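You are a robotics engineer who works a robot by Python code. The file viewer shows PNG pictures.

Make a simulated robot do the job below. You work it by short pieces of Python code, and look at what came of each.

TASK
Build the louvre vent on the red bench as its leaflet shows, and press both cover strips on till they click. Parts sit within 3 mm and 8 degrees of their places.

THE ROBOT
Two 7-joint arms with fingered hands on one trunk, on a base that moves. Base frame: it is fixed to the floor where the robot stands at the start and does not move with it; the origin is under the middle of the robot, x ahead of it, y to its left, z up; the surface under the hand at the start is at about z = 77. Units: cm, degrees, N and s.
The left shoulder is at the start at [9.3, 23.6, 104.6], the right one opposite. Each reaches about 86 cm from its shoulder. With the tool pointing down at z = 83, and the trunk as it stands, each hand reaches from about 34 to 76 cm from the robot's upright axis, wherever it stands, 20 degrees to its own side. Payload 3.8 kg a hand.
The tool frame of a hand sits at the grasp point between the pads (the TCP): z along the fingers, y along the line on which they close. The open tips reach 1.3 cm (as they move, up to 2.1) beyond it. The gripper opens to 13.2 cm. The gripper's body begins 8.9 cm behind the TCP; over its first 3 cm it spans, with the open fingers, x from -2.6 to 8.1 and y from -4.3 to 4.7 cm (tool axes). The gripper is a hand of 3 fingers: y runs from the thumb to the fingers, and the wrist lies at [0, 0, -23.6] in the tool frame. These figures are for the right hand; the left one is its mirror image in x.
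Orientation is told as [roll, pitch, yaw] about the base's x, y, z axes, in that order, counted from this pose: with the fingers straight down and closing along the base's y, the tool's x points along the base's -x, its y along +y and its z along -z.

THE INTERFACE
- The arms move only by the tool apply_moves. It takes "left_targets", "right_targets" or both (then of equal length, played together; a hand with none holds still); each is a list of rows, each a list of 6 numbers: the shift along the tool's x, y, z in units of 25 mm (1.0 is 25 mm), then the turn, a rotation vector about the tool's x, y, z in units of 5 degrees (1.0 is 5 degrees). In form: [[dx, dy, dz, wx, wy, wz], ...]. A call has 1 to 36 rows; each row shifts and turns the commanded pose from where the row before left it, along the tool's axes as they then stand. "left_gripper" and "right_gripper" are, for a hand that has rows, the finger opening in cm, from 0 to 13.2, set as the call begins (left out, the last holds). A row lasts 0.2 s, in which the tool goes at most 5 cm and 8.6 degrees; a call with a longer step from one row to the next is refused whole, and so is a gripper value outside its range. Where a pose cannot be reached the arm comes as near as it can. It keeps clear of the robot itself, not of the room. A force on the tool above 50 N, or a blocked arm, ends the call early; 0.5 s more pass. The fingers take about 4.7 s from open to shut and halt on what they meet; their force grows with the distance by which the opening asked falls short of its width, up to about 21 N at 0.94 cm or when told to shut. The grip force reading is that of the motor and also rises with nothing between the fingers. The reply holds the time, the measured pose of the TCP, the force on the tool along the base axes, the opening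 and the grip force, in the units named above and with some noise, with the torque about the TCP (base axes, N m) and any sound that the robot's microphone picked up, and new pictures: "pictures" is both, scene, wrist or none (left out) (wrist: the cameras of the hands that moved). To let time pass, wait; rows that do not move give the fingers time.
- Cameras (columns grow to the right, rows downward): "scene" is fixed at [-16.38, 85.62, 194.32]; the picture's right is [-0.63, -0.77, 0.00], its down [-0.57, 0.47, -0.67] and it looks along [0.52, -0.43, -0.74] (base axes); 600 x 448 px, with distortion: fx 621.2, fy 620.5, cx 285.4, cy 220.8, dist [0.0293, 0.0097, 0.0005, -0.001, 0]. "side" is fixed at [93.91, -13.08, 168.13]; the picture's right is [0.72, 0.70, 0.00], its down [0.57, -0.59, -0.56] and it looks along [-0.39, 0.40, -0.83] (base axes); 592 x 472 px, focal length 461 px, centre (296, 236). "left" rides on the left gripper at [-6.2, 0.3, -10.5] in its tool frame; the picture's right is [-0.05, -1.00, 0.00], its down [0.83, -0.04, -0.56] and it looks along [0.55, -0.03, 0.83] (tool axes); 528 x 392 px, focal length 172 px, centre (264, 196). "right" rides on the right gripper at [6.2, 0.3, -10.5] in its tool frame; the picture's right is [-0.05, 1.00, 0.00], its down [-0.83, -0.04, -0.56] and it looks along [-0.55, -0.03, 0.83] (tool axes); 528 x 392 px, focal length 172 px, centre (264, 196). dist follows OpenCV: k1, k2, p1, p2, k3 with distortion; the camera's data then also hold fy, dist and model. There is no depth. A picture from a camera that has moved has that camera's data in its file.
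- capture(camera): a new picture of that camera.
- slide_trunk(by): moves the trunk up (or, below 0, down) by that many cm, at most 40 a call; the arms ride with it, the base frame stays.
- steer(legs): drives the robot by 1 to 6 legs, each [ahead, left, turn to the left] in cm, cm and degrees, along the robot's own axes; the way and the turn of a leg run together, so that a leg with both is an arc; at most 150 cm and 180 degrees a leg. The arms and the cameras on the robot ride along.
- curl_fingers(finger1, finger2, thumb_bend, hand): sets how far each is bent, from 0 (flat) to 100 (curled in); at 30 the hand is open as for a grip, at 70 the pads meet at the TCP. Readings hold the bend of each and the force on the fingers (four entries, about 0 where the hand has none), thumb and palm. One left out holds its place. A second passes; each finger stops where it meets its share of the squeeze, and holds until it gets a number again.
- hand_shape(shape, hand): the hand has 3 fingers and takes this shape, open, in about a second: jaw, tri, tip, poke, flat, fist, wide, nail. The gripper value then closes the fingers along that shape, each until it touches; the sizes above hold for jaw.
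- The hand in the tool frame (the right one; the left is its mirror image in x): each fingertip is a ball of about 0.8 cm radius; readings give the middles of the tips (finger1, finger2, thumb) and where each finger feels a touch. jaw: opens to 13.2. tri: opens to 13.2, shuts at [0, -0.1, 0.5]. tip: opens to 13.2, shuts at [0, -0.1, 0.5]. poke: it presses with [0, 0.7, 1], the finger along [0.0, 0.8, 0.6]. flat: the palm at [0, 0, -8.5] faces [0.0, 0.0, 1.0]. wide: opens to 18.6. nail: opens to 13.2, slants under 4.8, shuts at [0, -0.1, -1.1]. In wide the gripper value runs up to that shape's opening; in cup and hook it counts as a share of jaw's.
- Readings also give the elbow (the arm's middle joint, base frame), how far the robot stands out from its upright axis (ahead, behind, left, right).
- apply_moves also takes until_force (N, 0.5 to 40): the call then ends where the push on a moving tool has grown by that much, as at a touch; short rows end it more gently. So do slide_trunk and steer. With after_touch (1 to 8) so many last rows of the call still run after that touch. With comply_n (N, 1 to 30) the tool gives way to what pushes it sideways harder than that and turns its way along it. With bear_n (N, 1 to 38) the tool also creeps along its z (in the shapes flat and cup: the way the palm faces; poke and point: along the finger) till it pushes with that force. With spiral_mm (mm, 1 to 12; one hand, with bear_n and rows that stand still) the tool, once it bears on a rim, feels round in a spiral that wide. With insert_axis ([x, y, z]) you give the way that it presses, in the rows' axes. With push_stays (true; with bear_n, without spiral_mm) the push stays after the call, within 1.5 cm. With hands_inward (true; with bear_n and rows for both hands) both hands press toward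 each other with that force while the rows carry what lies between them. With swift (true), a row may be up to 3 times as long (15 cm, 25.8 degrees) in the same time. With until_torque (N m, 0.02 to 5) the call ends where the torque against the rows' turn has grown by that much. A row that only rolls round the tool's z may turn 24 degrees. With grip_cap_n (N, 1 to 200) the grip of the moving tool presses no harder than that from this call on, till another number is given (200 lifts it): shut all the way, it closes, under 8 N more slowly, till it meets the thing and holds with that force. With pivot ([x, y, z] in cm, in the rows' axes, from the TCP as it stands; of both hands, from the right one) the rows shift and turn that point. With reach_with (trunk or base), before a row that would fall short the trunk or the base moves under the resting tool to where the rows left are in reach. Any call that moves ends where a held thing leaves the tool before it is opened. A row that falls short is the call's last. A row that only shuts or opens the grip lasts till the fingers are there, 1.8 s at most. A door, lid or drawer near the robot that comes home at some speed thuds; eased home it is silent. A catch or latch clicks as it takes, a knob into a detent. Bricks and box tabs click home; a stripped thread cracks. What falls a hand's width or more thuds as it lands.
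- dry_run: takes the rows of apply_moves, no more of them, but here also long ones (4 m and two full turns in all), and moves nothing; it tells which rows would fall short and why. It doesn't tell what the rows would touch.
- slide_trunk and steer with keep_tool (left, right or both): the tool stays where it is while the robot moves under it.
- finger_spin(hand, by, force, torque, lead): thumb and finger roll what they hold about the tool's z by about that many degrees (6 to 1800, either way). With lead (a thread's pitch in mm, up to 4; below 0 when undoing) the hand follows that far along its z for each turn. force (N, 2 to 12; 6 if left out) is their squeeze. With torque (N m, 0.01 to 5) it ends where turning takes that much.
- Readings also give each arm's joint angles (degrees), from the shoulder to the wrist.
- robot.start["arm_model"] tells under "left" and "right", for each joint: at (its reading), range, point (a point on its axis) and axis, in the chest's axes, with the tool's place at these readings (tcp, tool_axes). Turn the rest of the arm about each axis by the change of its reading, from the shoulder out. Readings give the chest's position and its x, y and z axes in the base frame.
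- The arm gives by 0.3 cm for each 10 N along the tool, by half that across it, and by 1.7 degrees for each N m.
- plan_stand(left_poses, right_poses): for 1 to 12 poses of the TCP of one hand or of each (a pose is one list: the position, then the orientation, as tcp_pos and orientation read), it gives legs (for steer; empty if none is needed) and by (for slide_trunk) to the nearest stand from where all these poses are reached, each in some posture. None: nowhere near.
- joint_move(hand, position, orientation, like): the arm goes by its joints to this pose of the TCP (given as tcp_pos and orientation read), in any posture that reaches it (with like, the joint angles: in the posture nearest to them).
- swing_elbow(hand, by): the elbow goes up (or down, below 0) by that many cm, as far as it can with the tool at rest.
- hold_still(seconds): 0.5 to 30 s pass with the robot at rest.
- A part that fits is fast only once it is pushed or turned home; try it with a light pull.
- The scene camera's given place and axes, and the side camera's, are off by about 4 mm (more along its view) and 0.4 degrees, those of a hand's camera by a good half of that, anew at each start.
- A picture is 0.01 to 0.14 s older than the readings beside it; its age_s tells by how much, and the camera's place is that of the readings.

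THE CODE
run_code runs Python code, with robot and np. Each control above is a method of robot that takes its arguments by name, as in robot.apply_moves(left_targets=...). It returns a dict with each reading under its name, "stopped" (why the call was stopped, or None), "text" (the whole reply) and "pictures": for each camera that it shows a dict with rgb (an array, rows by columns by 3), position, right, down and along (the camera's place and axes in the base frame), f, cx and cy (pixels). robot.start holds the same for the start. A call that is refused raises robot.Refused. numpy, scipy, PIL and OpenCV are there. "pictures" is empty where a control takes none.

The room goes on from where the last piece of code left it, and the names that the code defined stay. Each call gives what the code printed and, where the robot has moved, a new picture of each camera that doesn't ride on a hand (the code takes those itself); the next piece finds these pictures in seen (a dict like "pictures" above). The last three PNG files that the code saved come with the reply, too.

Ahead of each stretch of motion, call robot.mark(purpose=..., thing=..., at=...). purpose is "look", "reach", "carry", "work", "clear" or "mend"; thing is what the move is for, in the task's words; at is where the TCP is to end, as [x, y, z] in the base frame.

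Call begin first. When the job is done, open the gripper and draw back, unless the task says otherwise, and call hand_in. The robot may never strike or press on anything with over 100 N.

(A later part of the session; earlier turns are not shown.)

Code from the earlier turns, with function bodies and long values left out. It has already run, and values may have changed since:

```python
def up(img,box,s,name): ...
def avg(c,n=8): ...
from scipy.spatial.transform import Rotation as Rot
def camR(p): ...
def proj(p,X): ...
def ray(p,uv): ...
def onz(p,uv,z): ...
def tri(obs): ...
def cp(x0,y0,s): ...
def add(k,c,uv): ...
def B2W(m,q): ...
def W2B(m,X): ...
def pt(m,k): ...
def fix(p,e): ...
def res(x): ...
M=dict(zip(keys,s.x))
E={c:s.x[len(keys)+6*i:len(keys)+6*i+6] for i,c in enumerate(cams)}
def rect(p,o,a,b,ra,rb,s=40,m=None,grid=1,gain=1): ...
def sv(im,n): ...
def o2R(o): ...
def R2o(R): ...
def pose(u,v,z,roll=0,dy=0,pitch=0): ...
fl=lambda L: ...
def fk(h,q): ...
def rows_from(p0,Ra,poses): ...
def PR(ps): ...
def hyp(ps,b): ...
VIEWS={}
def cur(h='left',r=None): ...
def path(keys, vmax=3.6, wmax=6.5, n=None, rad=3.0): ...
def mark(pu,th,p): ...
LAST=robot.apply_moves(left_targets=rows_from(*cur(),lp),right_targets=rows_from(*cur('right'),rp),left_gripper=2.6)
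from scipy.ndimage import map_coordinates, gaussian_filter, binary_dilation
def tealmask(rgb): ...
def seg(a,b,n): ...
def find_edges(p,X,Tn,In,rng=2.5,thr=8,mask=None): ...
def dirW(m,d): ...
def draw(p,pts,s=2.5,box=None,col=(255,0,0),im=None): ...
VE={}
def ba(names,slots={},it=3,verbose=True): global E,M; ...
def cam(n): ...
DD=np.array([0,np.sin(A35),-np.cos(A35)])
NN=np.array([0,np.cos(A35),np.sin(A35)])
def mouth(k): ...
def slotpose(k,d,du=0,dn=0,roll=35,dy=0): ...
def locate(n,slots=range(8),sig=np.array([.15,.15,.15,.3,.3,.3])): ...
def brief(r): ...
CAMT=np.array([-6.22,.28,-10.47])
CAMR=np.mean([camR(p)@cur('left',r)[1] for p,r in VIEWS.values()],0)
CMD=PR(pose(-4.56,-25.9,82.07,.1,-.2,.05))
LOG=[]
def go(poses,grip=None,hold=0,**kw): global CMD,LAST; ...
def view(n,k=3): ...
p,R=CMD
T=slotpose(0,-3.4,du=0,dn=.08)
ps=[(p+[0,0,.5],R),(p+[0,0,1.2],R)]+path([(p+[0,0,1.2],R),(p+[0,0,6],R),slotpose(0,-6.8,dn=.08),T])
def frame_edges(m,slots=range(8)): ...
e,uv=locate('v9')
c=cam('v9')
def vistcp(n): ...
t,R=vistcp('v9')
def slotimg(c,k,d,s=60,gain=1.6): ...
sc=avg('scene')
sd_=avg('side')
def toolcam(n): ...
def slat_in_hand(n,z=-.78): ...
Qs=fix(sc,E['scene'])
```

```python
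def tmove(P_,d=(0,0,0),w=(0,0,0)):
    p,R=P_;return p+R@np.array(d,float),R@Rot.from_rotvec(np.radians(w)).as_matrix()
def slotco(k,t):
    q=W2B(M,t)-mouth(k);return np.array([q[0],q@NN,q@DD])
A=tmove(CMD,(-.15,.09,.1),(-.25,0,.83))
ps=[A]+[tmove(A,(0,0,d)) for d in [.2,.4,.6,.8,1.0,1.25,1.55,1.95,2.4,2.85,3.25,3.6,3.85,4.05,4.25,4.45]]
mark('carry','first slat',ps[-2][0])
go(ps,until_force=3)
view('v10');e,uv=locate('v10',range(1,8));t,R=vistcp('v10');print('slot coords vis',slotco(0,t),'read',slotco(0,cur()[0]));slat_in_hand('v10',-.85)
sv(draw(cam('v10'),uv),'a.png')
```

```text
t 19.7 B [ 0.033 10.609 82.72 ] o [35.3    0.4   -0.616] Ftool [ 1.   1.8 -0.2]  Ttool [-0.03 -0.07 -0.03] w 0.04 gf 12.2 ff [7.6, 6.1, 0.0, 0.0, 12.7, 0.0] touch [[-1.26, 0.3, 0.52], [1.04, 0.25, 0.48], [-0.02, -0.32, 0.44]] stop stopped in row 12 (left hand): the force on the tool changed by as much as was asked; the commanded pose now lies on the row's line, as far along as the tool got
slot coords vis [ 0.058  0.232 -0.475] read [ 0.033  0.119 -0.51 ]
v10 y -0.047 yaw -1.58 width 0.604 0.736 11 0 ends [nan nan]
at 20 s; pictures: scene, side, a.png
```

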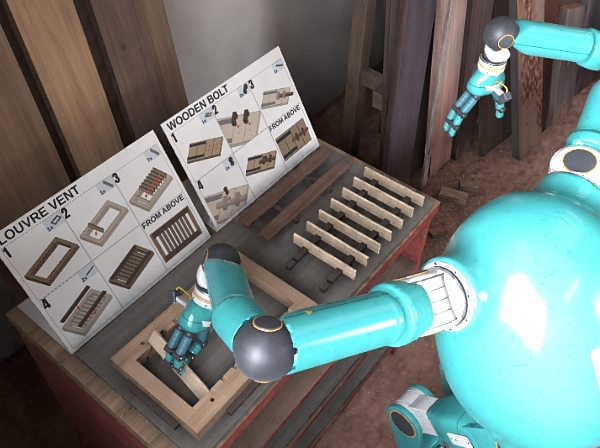

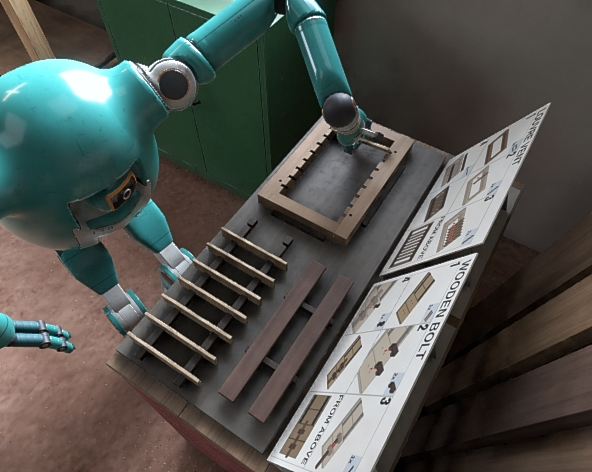

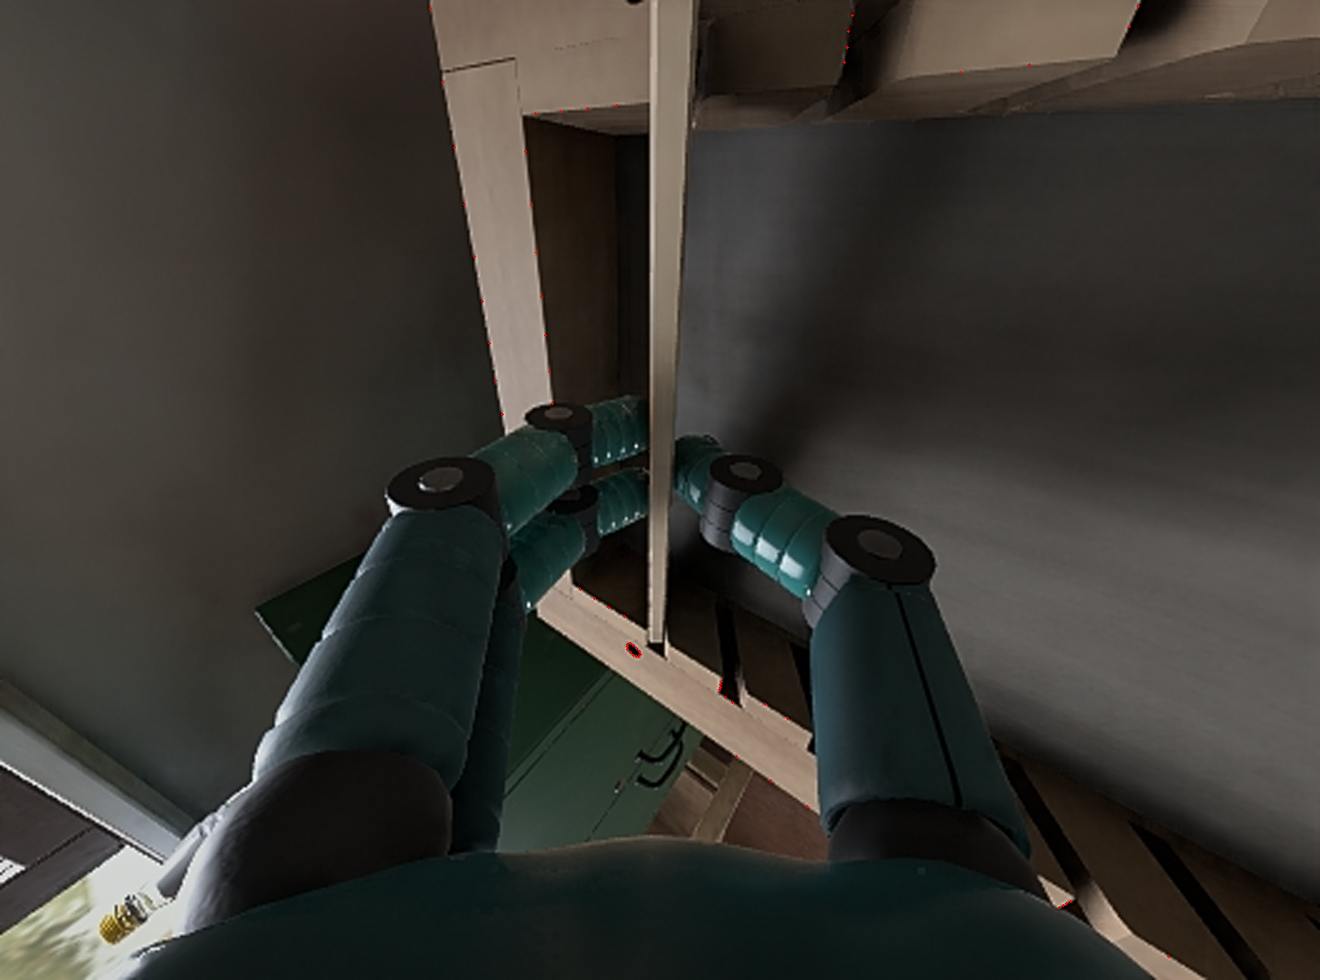

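```python
sc=avg('scene');sd_=avg('side')
sv(np.hstack([draw(sc,[],8,(140,315,230,400)),draw(sd_,[],8,(320,100,410,185))]),'c.png')
Qs=fix(sc,E['scene'])
sv(rect(Qs,mouth(0)+.3*NN,[1,0,0],DD,(10,-10),(-5,4),65),'b.png')
c=cam('v10')
X=[mouth(0)+[s*u,dv,0] for s in (1,-1) for u in np.linspace(8,9,8) for dv in (.47,-.55)]
sv(np.hstack([draw(c,proj(c,B2W(M,X)),10,(235,0,305,70)),draw(c,proj(c,B2W(M,X)),10,(230,215,300,285))]),'a.png')
print(e, W2B(M,VIEWS['v10'][0]['pos0']-cur()[1]@CAMT),W2B(M,t),R2o(R), W2B(M,VIEWS['v9'][0]['pos0']-cur('left',VIEWS['v9'][1])[1]@CAMT))
print(VIEWS['v9'][1]['text'][:900]);print(LAST['text'])
```

```text
[-0.101 -0.005  0.036 -0.143  0.284  0.101] [ 0.103 10.543 82.767] [ 0.058 10.722 82.756] [35.417  0.248 10.825] [-0.268  8.879 84.753]
time_s: 16.7
left_tcp_pos: [44.81, 60.37, 84.78]
left_orientation: [34.6, 0.0, 11.7]
left_wrist_force: [0.2, -0.3, 0.0]
left_ft_torque: [0.01, 0.03, 0.03]
left_grip_width: 0.0
left_grip_force: 12.1
left_shape: jaw
left_bend: [70.0, 70.0, 69.0]
left_finger forces: [5.9, 6.2, 0.0, 0.1, 12.2, 0.1]
left_fingertips: [[-1.25, 0.78, 0.48], [1.23, 0.81, 0.65], [0.04, -1.02, 0.45]]
left_touch: [[-1.16, 0.24, 0.53], [1.07, 0.22, 0.48], [0.0, -0.35, 0.4]]
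left_joint angles: [69.7, 114.8, -54.6, 120.0, -103.5, 92.1, -45.1]
left_elbow: [21.68, 58.05, 114.75]
right_tcp_pos: [47.0, -25.89, 98.21]
right_orientation: [0.3, 0.1, -14.8]
right_wrist_force: [-1.2, -0.7, 0.1]
right_ft_torque: [-0.01, -0.03, 0.0]
right_grip_width: 13.18
right_grip_force: 0.0
right_shape: jaw
right_bend: [30.0, 30.0, 30.0]
right_finger forces: [0.0, 0.1, 0.0, 0.0, 0.0, 0.1]
right_fingertips: [[1.23, 7.36, 0.46], [-1.17, 7.41, 0
time_s: 19.7
left_tcp_pos: [44.62, 62.12, 82.72]
left_orientation: [35.3, 0.4, 10.9]
left_wrist_force: [-1.2, 1.2, 1.2]
left_ft_torque: [0.04, -0.07, -0.02]
left_grip_width: 0.04
left_grip_force: 12.2
left_shape: jaw
left_bend: [70.0, 70.0, 69.0]
left_finger forces: [7.6, 6.1, 0.0, 0.0, 12.7, 0.0]
left_fingertips: [[-1.25, 0.78, 0.48], [1.23, 0.81, 0.65], [0.04, -1.02, 0.45]]
left_touch: [[-1.26, 0.3, 0.52], [1.04, 0.25, 0.48], [-0.02, -0.32, 0.44]]
left_joint angles: [66.9, 114.6, -56.6, 118.2, -106.3, 87.9, -46.3]
left_elbow: [21.58, 58.03, 114.35]
right_tcp_pos: [46.99, -25.89, 98.21]
right_orientation: [0.3, 0.1, -14.8]
right_wrist_force: [-0.5, 0.0, 0.0]
right_ft_torque: [0.01, 0.02, 0.03]
right_grip_width: 13.18
right_grip_force: 0.1
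right_shape: jaw
right_bend: [30.0, 30.0, 30.0]
right_finger forces: [0.0, 0.0, 0.1, 0.0, 0.0, 0.0]
right_fingertips: [[1.23, 7.36, 0.46], [-1.17, 7.41, 0.51], [0.02, -7.58, 0.36]]
right_joint angles: [115.5, 100.1, -58.0, 124.0, 116.6, -101.6, -19.3]
right_elbow: [28.68, -48.38, 114.55]
left joints allow a turn about the tool's z of: [120.0, -210.0]
trunk travel left (down, up): [-34.8, 13.4]
robot x, y, heading: [7.97, 4.01, -0.2]
stands out: [46.5, 28.0, 61.6, 59.5]
chest position: [12.77, 4.04, 104.64]
chest axes: [[0.8725, 0.0001, -0.4885], [0.0, 1.0, 0.0001], [0.4885, -0.0001, 0.8725]]
stopped in row 12 (left hand): the force on the tool changed by as much as was asked; the commanded pose now lies on the row's line, as far along as the tool got
at 20 s; pictures: c.png, b.png, a.png
```

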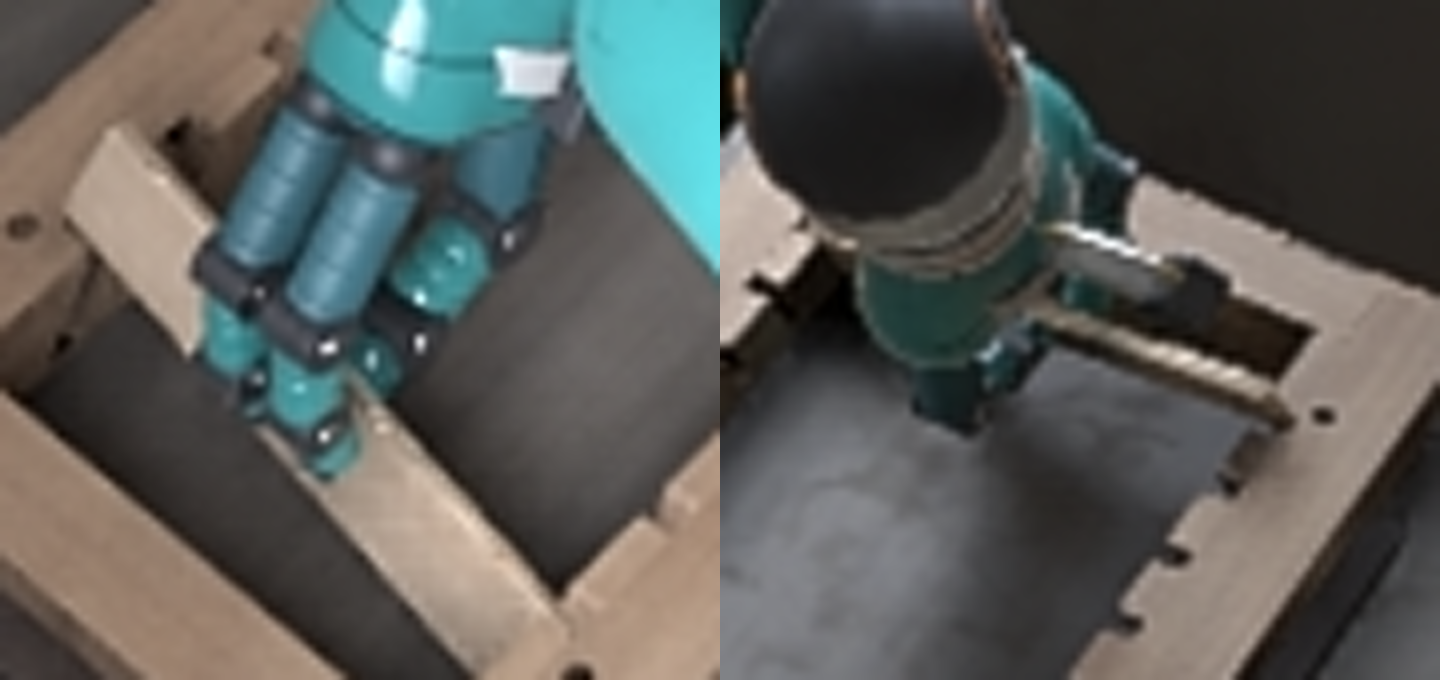

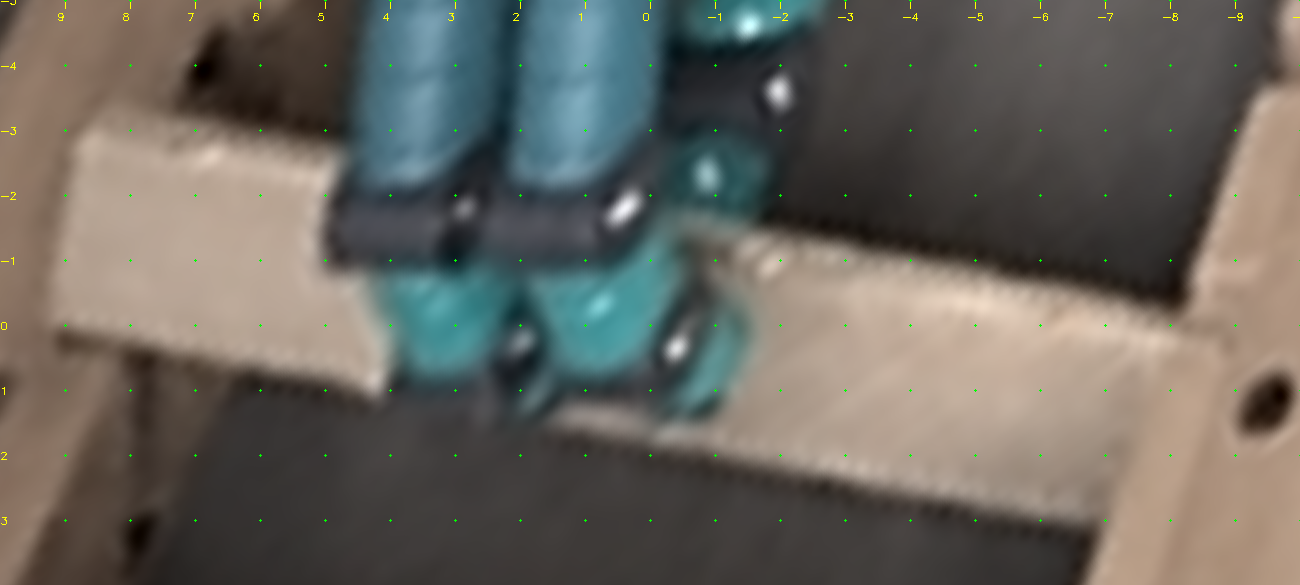

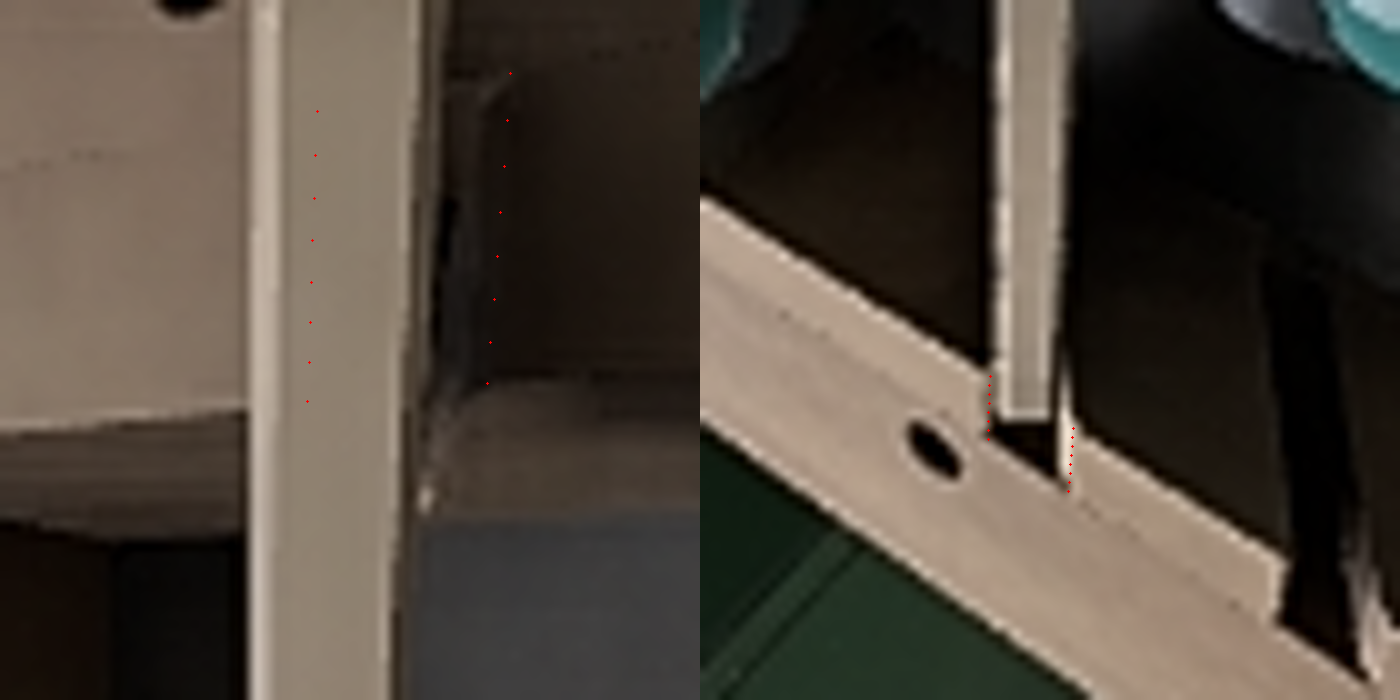

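```python
view('v11');e,uv=locate('v11',range(1,8));t,R=vistcp('v11');print('slot coords vis',slotco(0,t),R2o(R),VIEWS['v11'][0]['pos0'],VIEWS['v10'][0]['pos0'])
for n,(p,r) in VIEWS.items():
    a,Ra,_=fk('left',r['left_joint angles']);Cr=np.array(r['chest axes']).T
    a=np.array(r['chest position'])+Cr@a
    print(n,'fk',W2B(M,a),R2o(Cr@Ra),'read',W2B(M,cur('left',r)[0]),r['left_orientation'],'vis',W2B(M,vistcp(n)[0]))
```

```text
slot coords vis [ 0.058  0.232 -0.476] [35.419  0.245 10.828] [51.97 57.54 91.43] [51.97 57.54 91.43]
v0 fk [ -2.583 -13.952 100.323] [ 0.042 -0.013  0.034] read [ -2.608 -13.876 100.36 ] [-0.1, 0.0, 0.0] vis [ -2.542 -13.901 100.206]
v1 fk [  6.3   -11.527 100.263] [0.029 0.018 0.034] read [  6.26  -11.775 100.28 ] [-0.1, 0.0, 0.0] vis [  6.276 -11.662 100.127]
v2 fk [ -4.635 -25.75   85.816] [ 0.081  0.092 11.829] read [ -4.639 -25.75   85.86 ] [0.1, 0.2, 11.8] vis [ -4.523 -25.871  85.853]
v3 fk [ -4.443 -25.929  82.156] [ 0.119  0.097 11.196] read [ -4.316 -25.918  82.08 ] [0.1, 0.2, 11.2] vis [ -4.336 -26.071  82.17 ]
v4 fk [ -4.416 -25.871  82.169] [ 0.162  0.059 11.278] read [ -4.308 -25.879  82.09 ] [0.2, 0.1, 11.3] vis [ -4.344 -26.026  82.176]
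v5 fk [ -4.537 -25.592  86.788] [ 0.197  0.027 11.28 ] read [ -4.487 -25.853  86.84 ] [0.2, 0.0, 11.3] vis [ -4.432 -25.785  86.815]
v6 fk [ -4.66  -25.758  81.563] [ 0.198  0.106 11.271] read [ -4.569 -25.856  81.66 ] [0.0, 0.1, 11.1] vis [ -4.542 -25.964  81.581]
v7 fk [ -4.66  -25.758  81.563] [ 0.198  0.106 11.271] read [ -4.565 -25.837  81.67 ] [0.2, 0.1, 11.3] vis [ -4.54  -25.942  81.583]
v8 fk [ -4.577 -25.725  82.039] [ 0.164  0.031 11.201] read [ -4.594 -25.78   81.92 ] [0.2, 0.0, 11.3] vis [ -4.491 -25.88   82.066]
v9 fk [-0.243  8.938 84.763] [34.567 -0.085 11.755] read [-0.13   8.856 84.78 ] [34.6, 0.0, 11.7] vis [-0.147  8.936 84.757]
v10 fk [-0.017 10.721 82.749] [35.231  0.236 10.866] read [ 0.033 10.609 82.72 ] [35.3, 0.4, 10.9] vis [ 0.058 10.722 82.756]
v11 fk [-0.017 10.721 82.749] [35.231  0.236 10.866] read [ 0.033 10.609 82.72 ] [35.3, 0.4, 10.9] vis [ 0.058 10.721 82.756]
at 20 s; pictures: none, as the robot has not moved
```

```python
import time
def fkp(r=None):
    r=r or LAST;a,Ra,_=fk('left',r['left_joint angles']);Cr=np.array(r['chest axes']).T
    U,_,Vt=np.linalg.svd(Cr@Ra);return np.array(r['chest position'])+Cr@a,U@Vt
def go(poses,grip=None,hold=0,**kw):
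    global LAST,CMD
    rows=rows_from(*CMD,poses)+[[0.]*6]*hold
    if grip is not None: kw['left_gripper']=grip
    LAST=robot.apply_moves(left_targets=rows,**kw);brief(LAST)
    if LAST['stopped'] or any(k in kw for k in ('comply_n','bear_n')): CMD=fkp()
    elif poses: CMD=poses[-1]
    p,R=fkp();d=np.r_[W2B(M,p)-W2B(M,CMD[0]),np.degrees(Rot.from_matrix(CMD[1].T@R).as_rotvec())];print('    fk',W2B(M,p).round(2),'fk-cmd',d.round(2))
    return LAST
def view(n,k=3,wait=0):
    if wait:
        a=robot.capture(camera='left')['pictures']['left'];time.sleep(wait)
    p=avg('left',k);p['pos0']=p['position'];t,R=fkp()
    if wait: print('    settled by',p['position']-a['position'],np.degrees(Rot.from_matrix(camR(p).T@camR(a)).as_rotvec()))
    p['position']=t+R@CAMT;p['cmd']=CMD
    VIEWS[n]=(p,LAST);return p
def about(P_,piv,w,d=(0,0,0)):
    # turn w (tool axes, deg) about tool point piv, then shift d (tool axes as they stood)
    p,R=P_;Rn=R@Rot.from_rotvec(np.radians(w)).as_matrix();piv=np.array(piv,float)
    return p+R@piv-Rn@piv+R@np.array(d,float),Rn
CMD=fkp();C0=CMD
ps=[about(C0,(-9.16,0,.72),(0,7*f,0),(.3*g,-.22*f,-.6*f)) for f,g in [(.15,0),(.4,.1),(.7,.45),(.9,.8),(1,1)]]
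mark('mend','first slat',ps[-1][0])
go(ps,hold=2)
view('v12',wait=.4);e,uv=locate('v12',range(1,8));t,R=vistcp('v12');print('slot coords vis',slotco(0,t),R2o(R))
sc=avg('scene');Qs=fix(sc,E['scene'])
sv(rect(Qs,mouth(0)+.3*NN,[1,0,0],DD,(10,-10),(-5,4),65),'b.png')
c=cam('v12')
X=[mouth(0)+[s*u,dv,0] for s in (1,-1) for u in np.linspace(8,9,8) for dv in (.47,-.55)]
sv(np.hstack([draw(c,proj(c,B2W(M,X)),10,(235,0,305,70)),draw(c,proj(c,B2W(M,X)),10,(230,215,300,285))]),'a.png')
```

```text
t 21.2 B [-0.018  9.507 84.03 ] o [35.     6.1    3.184] Ftool [-0.3  0.8 -0.1] mean Ttool [-0.03 -0.05  0.04] w 0.05 gf 11.9 ff [5.9, 7.0, 0.1, 0.1, 12.4, 0.0] touch [[-1.05, 0.25, 0.48], [1.15, 0.38, 0.57], [-0.04, -0.41, 0.47]] stop None
    fk [-0.15  9.54 83.99] fk-cmd [ 0.02 -0.02 -0.03  0.43 -0.02  0.19]
    settled by [0. 0. 0.] [0. 0. 0.]
slot coords vis [-0.05  -0.045 -2.177] [35.193  5.944 14.714]
at 21 s; pictures: scene, side, b.png, a.png
```

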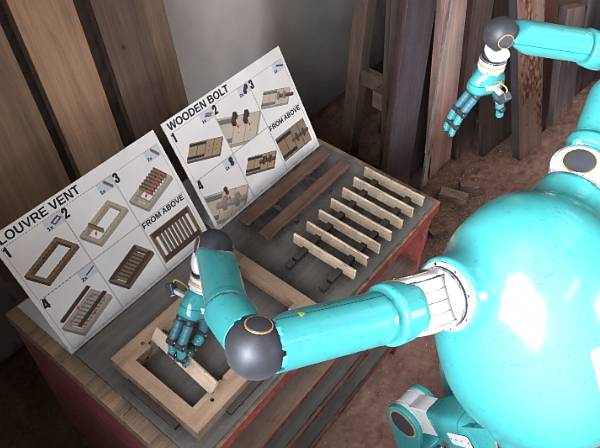

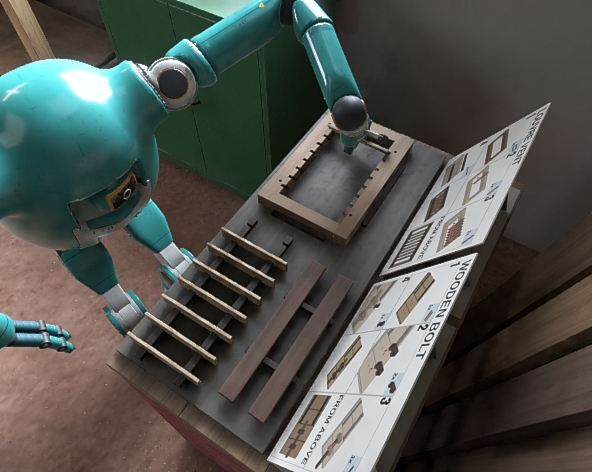

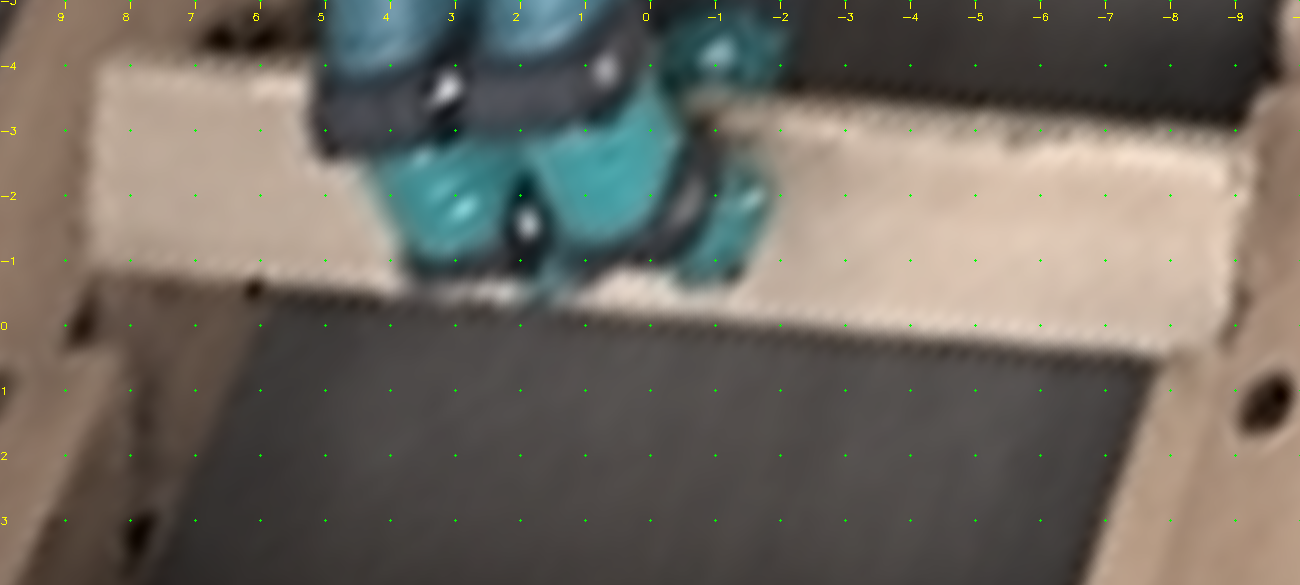

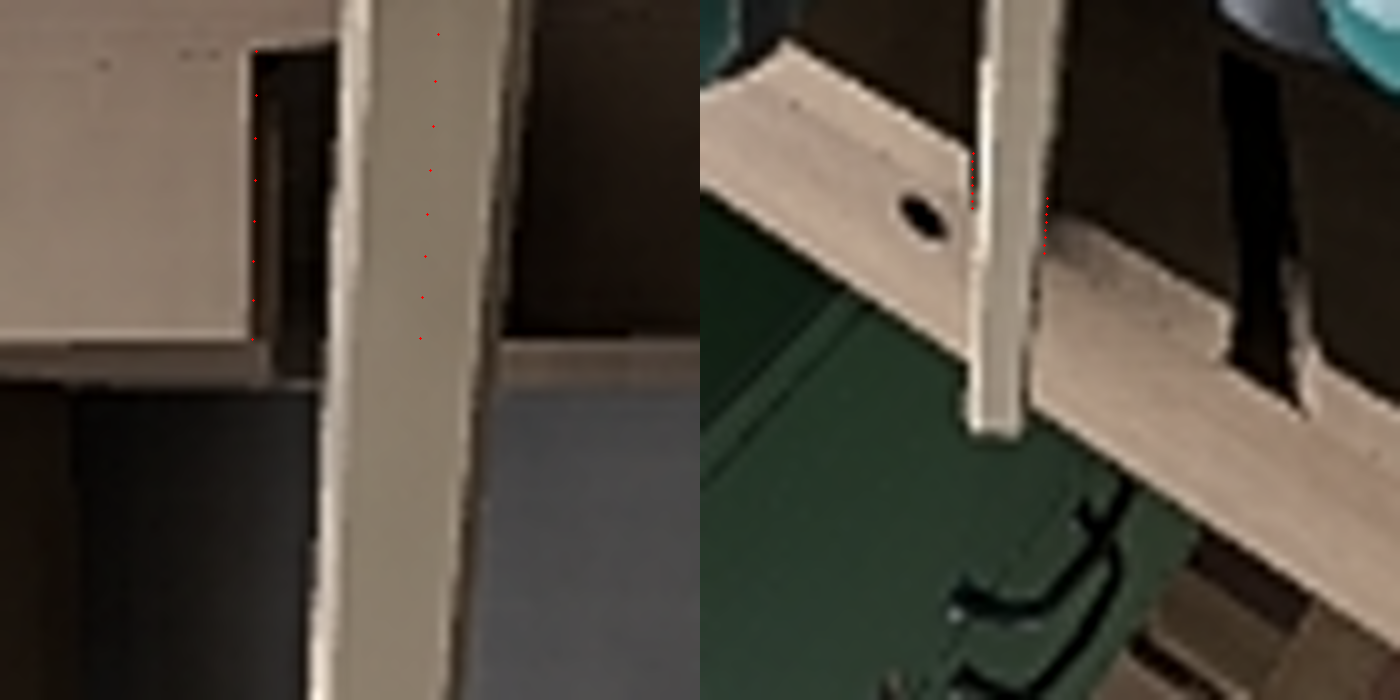

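```python
def topimg(c,k,d0,slope=0,s=110,gain=1.5):
    return np.hstack([rect(c,mouth(k)+d0*DD,NN,np.array([1,0,0])+slope*DD,(1.5,-1.5),r,s,gain=gain,grid=.5) for r in [(9.5,2.5),(3.5,-3.5),(-2.5,-9.5)]])
sv(topimg(c,0,-3.05,-np.tan(np.radians(4))),'a.png')
print(slotco(0,c['position']))
```

```text
[  7.349   0.095 -11.882]
at 21 s; pictures: a.png
```

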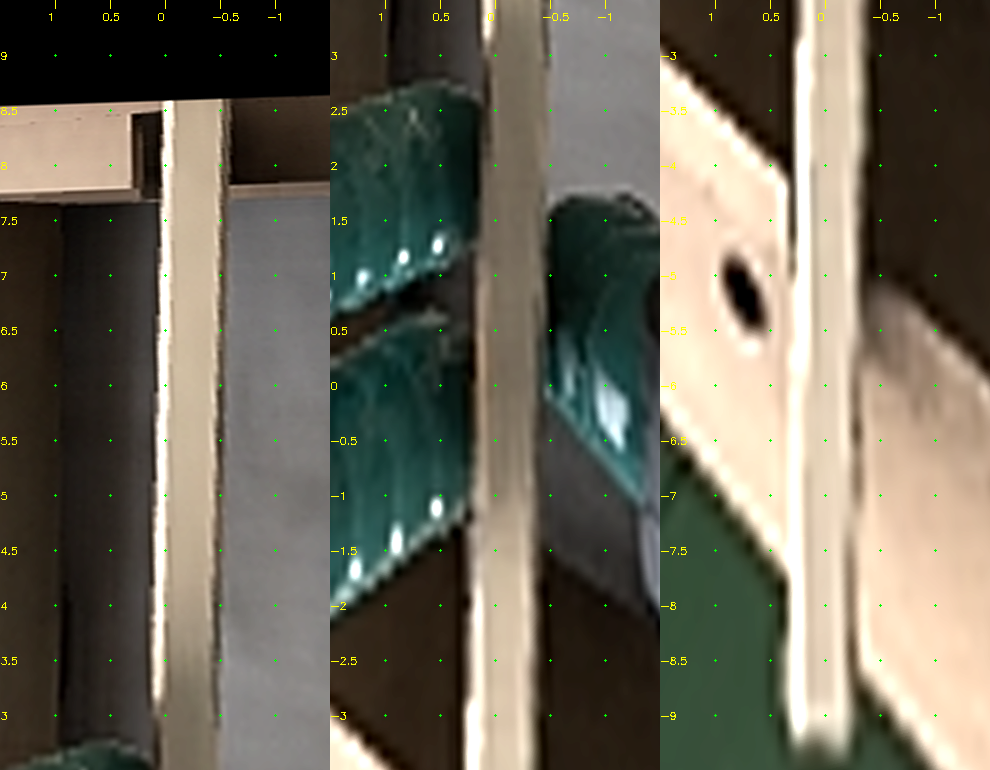

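```python
def SA(): return np.stack([dirW(M,[1,0,0]),dirW(M,NN),dirW(M,DD)],1)   # u,n,d in world
def smove(P_,k,piv=(0,0,0),far_dn=0,far_dd=0,shift=(0,0,0),roll=0):
    # far_dn / far_dd: degrees by which the far (+u) end turns toward +n / +d
    A=SA();u,n,d=A.T;pv=B2W(M,mouth(k))+A@np.array(piv,float)
    Rr=Rot.from_rotvec(np.radians(far_dn*np.cross(u,n)+far_dd*np.cross(u,d)+roll*u)).as_matrix()
    return pv+Rr@(P_[0]-pv)+A@np.array(shift,float),Rr@P_[1]
C0=CMD
ps=[smove(C0,0,(-9,0,.5),a,b,(.02,0,s)) for a,b,s in [(.5,.3,.05),(.7,1,.1),(.7,1.8,.15),(.7,2.6,.2),(.72,3.3,.25),(.8,4,.35)]]
mark('mend','first slat',ps[-1][0])
go(ps,hold=2)
def scenelook(k,name='b.png'):
    Qs=fix(avg('scene',4),E['scene']);sv(rect(Qs,mouth(k)+.3*NN,[1,0,0],DD,(10,-10),(-5,4),55),name)
view('v13');e,uv=locate('v13',range(1,8));t,R=vistcp('v13');print('slot coords vis',slotco(0,t),R2o(R))
scenelook(0);sv(topimg(cam('v13'),0,slotco(0,t)[2]-.87),'a.png')
```

```text
t 23.0 B [ 0.102 10.095 83.4  ] o [35.5    9.1    6.484] Ftool [1.2 0.9 0.2] mean Ttool [0.01 0.01 0.03] w 0.05 gf 12.2 ff [6.0, 7.0, 0.1, 0.1, 12.3, 0.1] touch [[-1.09, 0.22, 0.53], [1.2, 0.21, 0.63], [0.06, -0.39, 0.42]] stop None
    fk [ 0.03 10.15 83.36] fk-cmd [ 0.02 -0.06  0.07  0.18  0.24  0.08]
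slot coords vis [ 0.104  0.064 -1.306] [35.685  9.01  17.912]
at 23 s; pictures: scene, side, b.png, a.png
```

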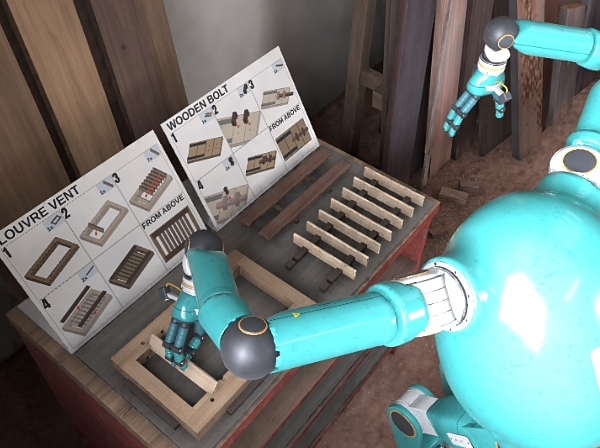

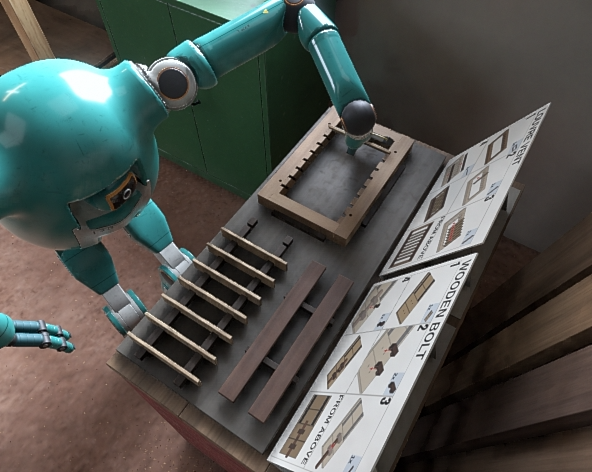

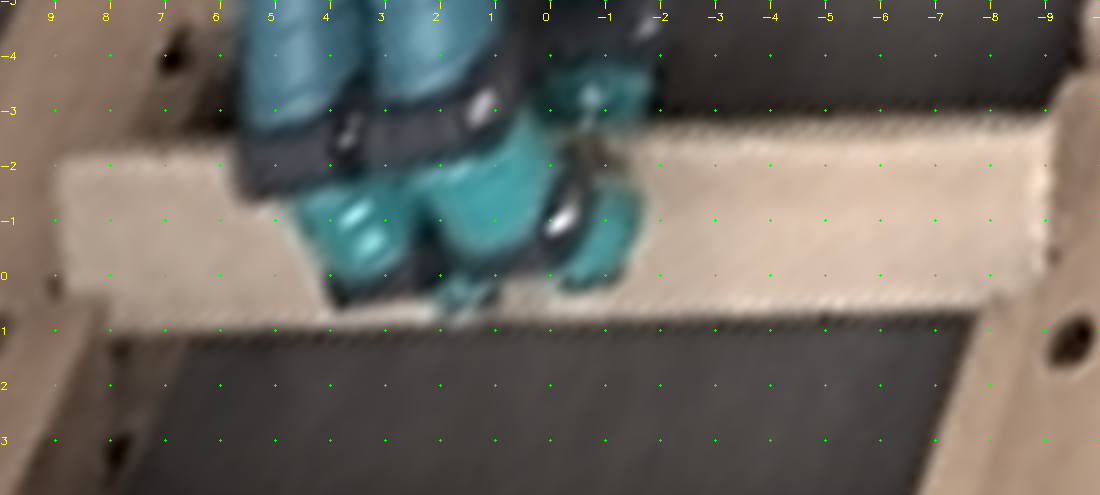

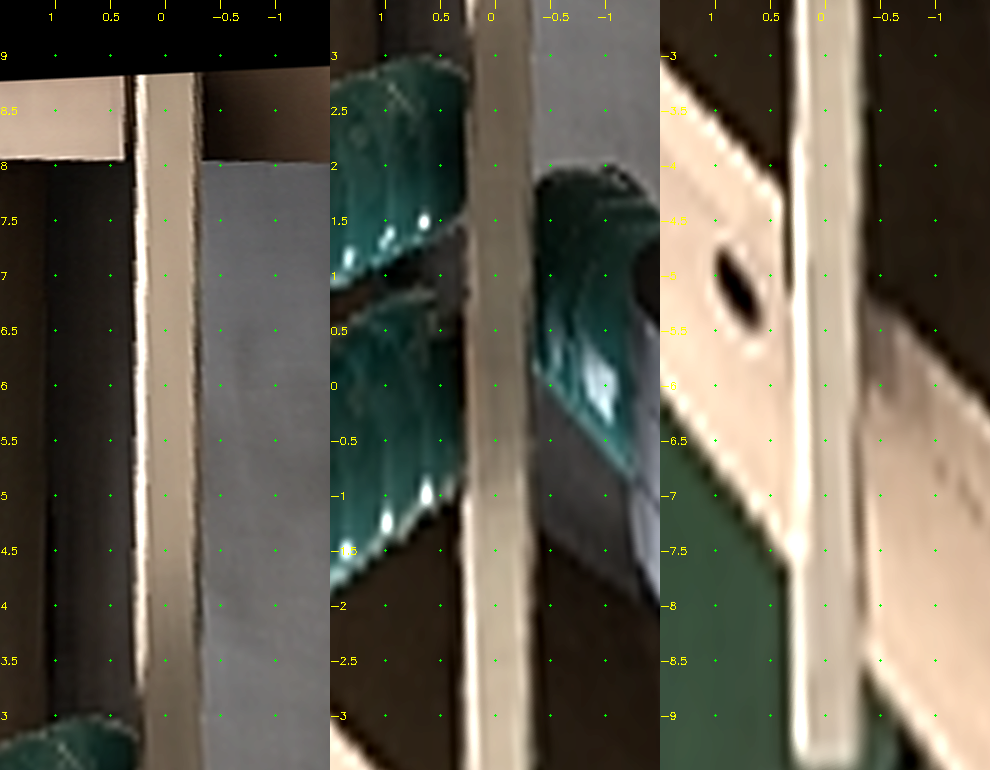

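```python
C0=CMD
ps=[smove(C0,0,(0,0,.8),0,-a,(-.04,.04,s)) for a,s in [(.3,.2),(.6,.5),(.8,.9),(.8,1.35),(.8,1.8),(.8,2.15),(.8,2.4),(.8,2.6),(.8,2.75),(.8,2.9)]]
mark('carry','first slat',ps[-3][0])
go(ps,until_force=4)
view('v14');e,uv=locate('v14',range(1,8));t,R=vistcp('v14');print('slot coords vis',slotco(0,t),R2o(R))
scenelook(0);sv(draw(cam('v14'),uv,2),'a.png')
```

```text
t 25.7 B [-0.002 11.586 81.29 ] o [35.5    8.4    6.084] Ftool [ 0.4  0.7 -0.5]  Ttool [-0.   -0.04 -0.03] w 0.03 gf 11.9 ff [6.4, 5.9, 0.1, 0.0, 11.8, 0.0] touch [[-1.16, 0.22, 0.55], [1.22, 0.21, 0.6], [-0.05, -0.47, 0.36]] stop stopped in row 10 (left hand): the force on the tool changed by as much as was asked; the commanded pose now lies on the row's line, as far along as the tool got
    fk [-0.06 11.7  81.19] fk-cmd [0. 0. 0. 0. 0. 0.]
slot coords vis [-0.005  0.149  1.354] [35.614  8.397 17.46 ]
at 26 s; pictures: scene, side, b.png, a.png
```

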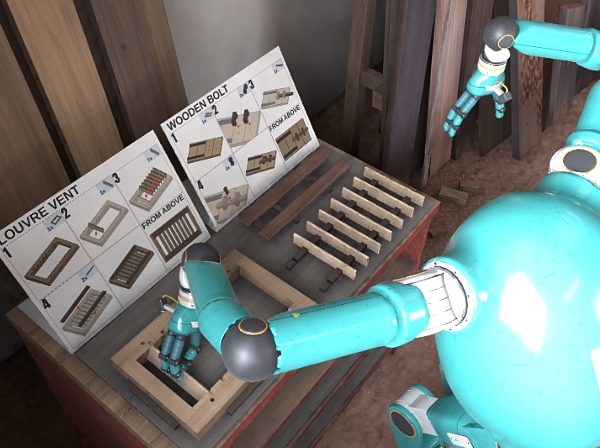

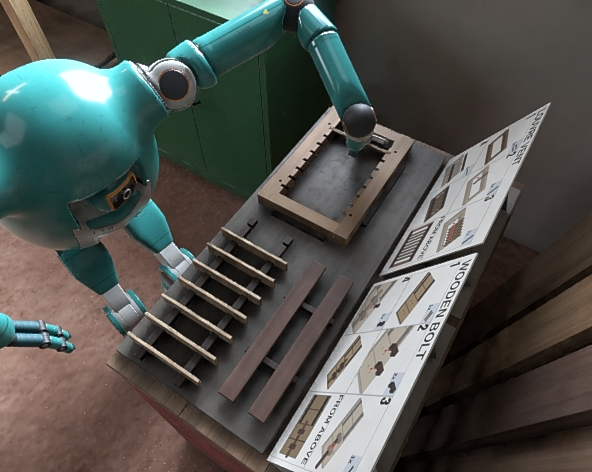

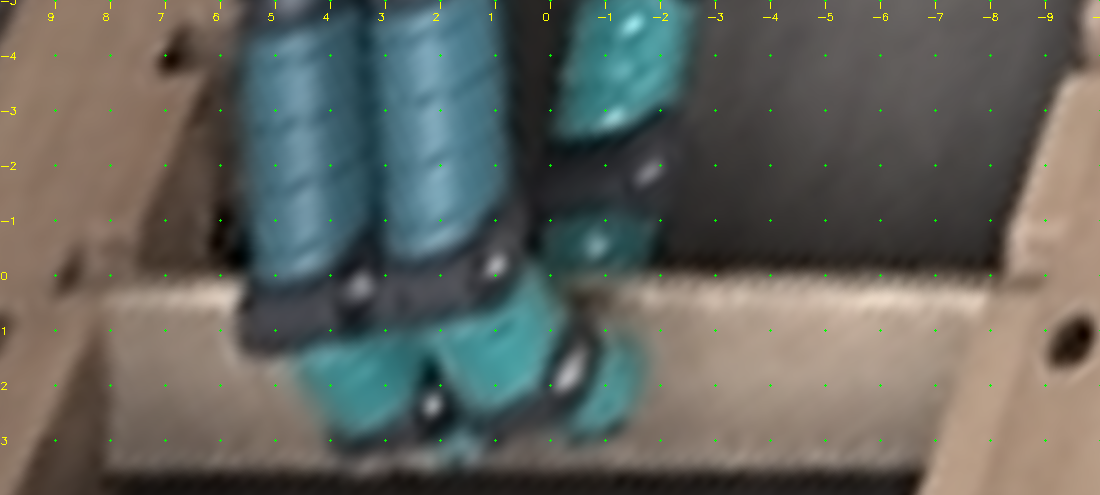

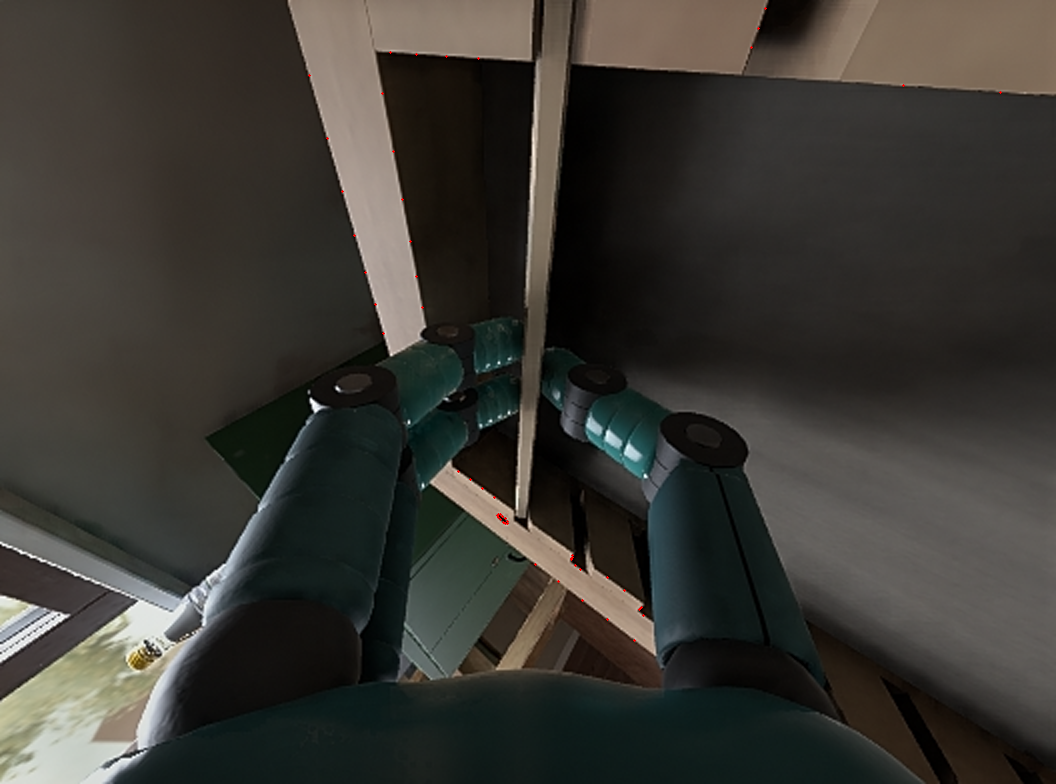

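```python
tc=toolcam('v10')
for nm,uv,x,hw in [('dist',(296,188),-1.0,15.6),('mid',(351.2,217.2),-1.15,22)]:
    d=ray(tc,uv);X=tc['position']+d*(x-tc['position'][0])/d[0];print(nm,X,hw/171.6*((X-tc['position'])@camR(tc)[2]))
NAMES=['first','second','third','fourth','fifth','sixth','seventh','eighth']
def rackpose(i,z,du=.2,dv=.2,roll=0): return PR(pose(M['ru']+du,M['rv']-5*i+dv,z,roll))
def release_and_next(i,roll=0,dv=.2):
    mark('clear',NAMES[i-1]+' slat',CMD[0])
    go([],grip=1.8,hold=1)
    T=rackpose(i,84.6,dv=dv,roll=roll);d=SA()[:,2]
    ps=path([CMD,(CMD[0]-7.5*d,CMD[1]),rackpose(i,88,dv=dv,roll=roll),T])
    mark('reach',NAMES[i]+' slat',T[0])
    go(ps)
release_and_next(1)
view('r1');e,uv=locate('r1',range(1,8));print(e,len(uv))
sv(draw(cam('r1'),uv,2),'a.png')
sv(rect(fix(VIEWS['r1'][0],E['left']),[0,0,M['sz']],[0,1,0],[1,0,0],(-28,-38),(6,-15),45),'b.png')
scenelook(0,'c.png')
```

```text
dist [-1.    -1.94  -1.619] 0.9397978590441314
mid [-1.15  -4.093 -4.351] 1.0301865533858212
t 26.9 B [ 0.002 11.605 81.26 ] o [35.4    8.5    6.084] Ftool [ 0.3  0.2 -0.5] mean Ttool [ 0.    0.01 -0.01] w 1.73 gf 0.1 ff [0.0, 0.0, 0.0, 0.1, 0.0, 0.0] touch None stop None
    fk [-0.03 11.74 81.21] fk-cmd [ 0.03  0.05  0.02  0.    0.03 -0.09]
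t 30.5 B [ -4.169 -30.908  84.45 ] o [0.3   0.    0.284] Ftool [ 0.1 -0.2  0.5]  Ttool [-0.03  0.03  0.02] w 1.66 gf 0.0 ff [0.0, 0.0, 0.0, 0.0, 0.1, 0.0] touch None stop None
    fk [ -4.33 -30.89  84.34] fk-cmd [-0.05 -0.04 -0.26 -0.33 -0.04 -0.26]
[ 0.121 -0.043 -0.002  0.013  0.051 -0.126] 50
at 31 s; pictures: scene, side, a.png, b.png, c.png
```

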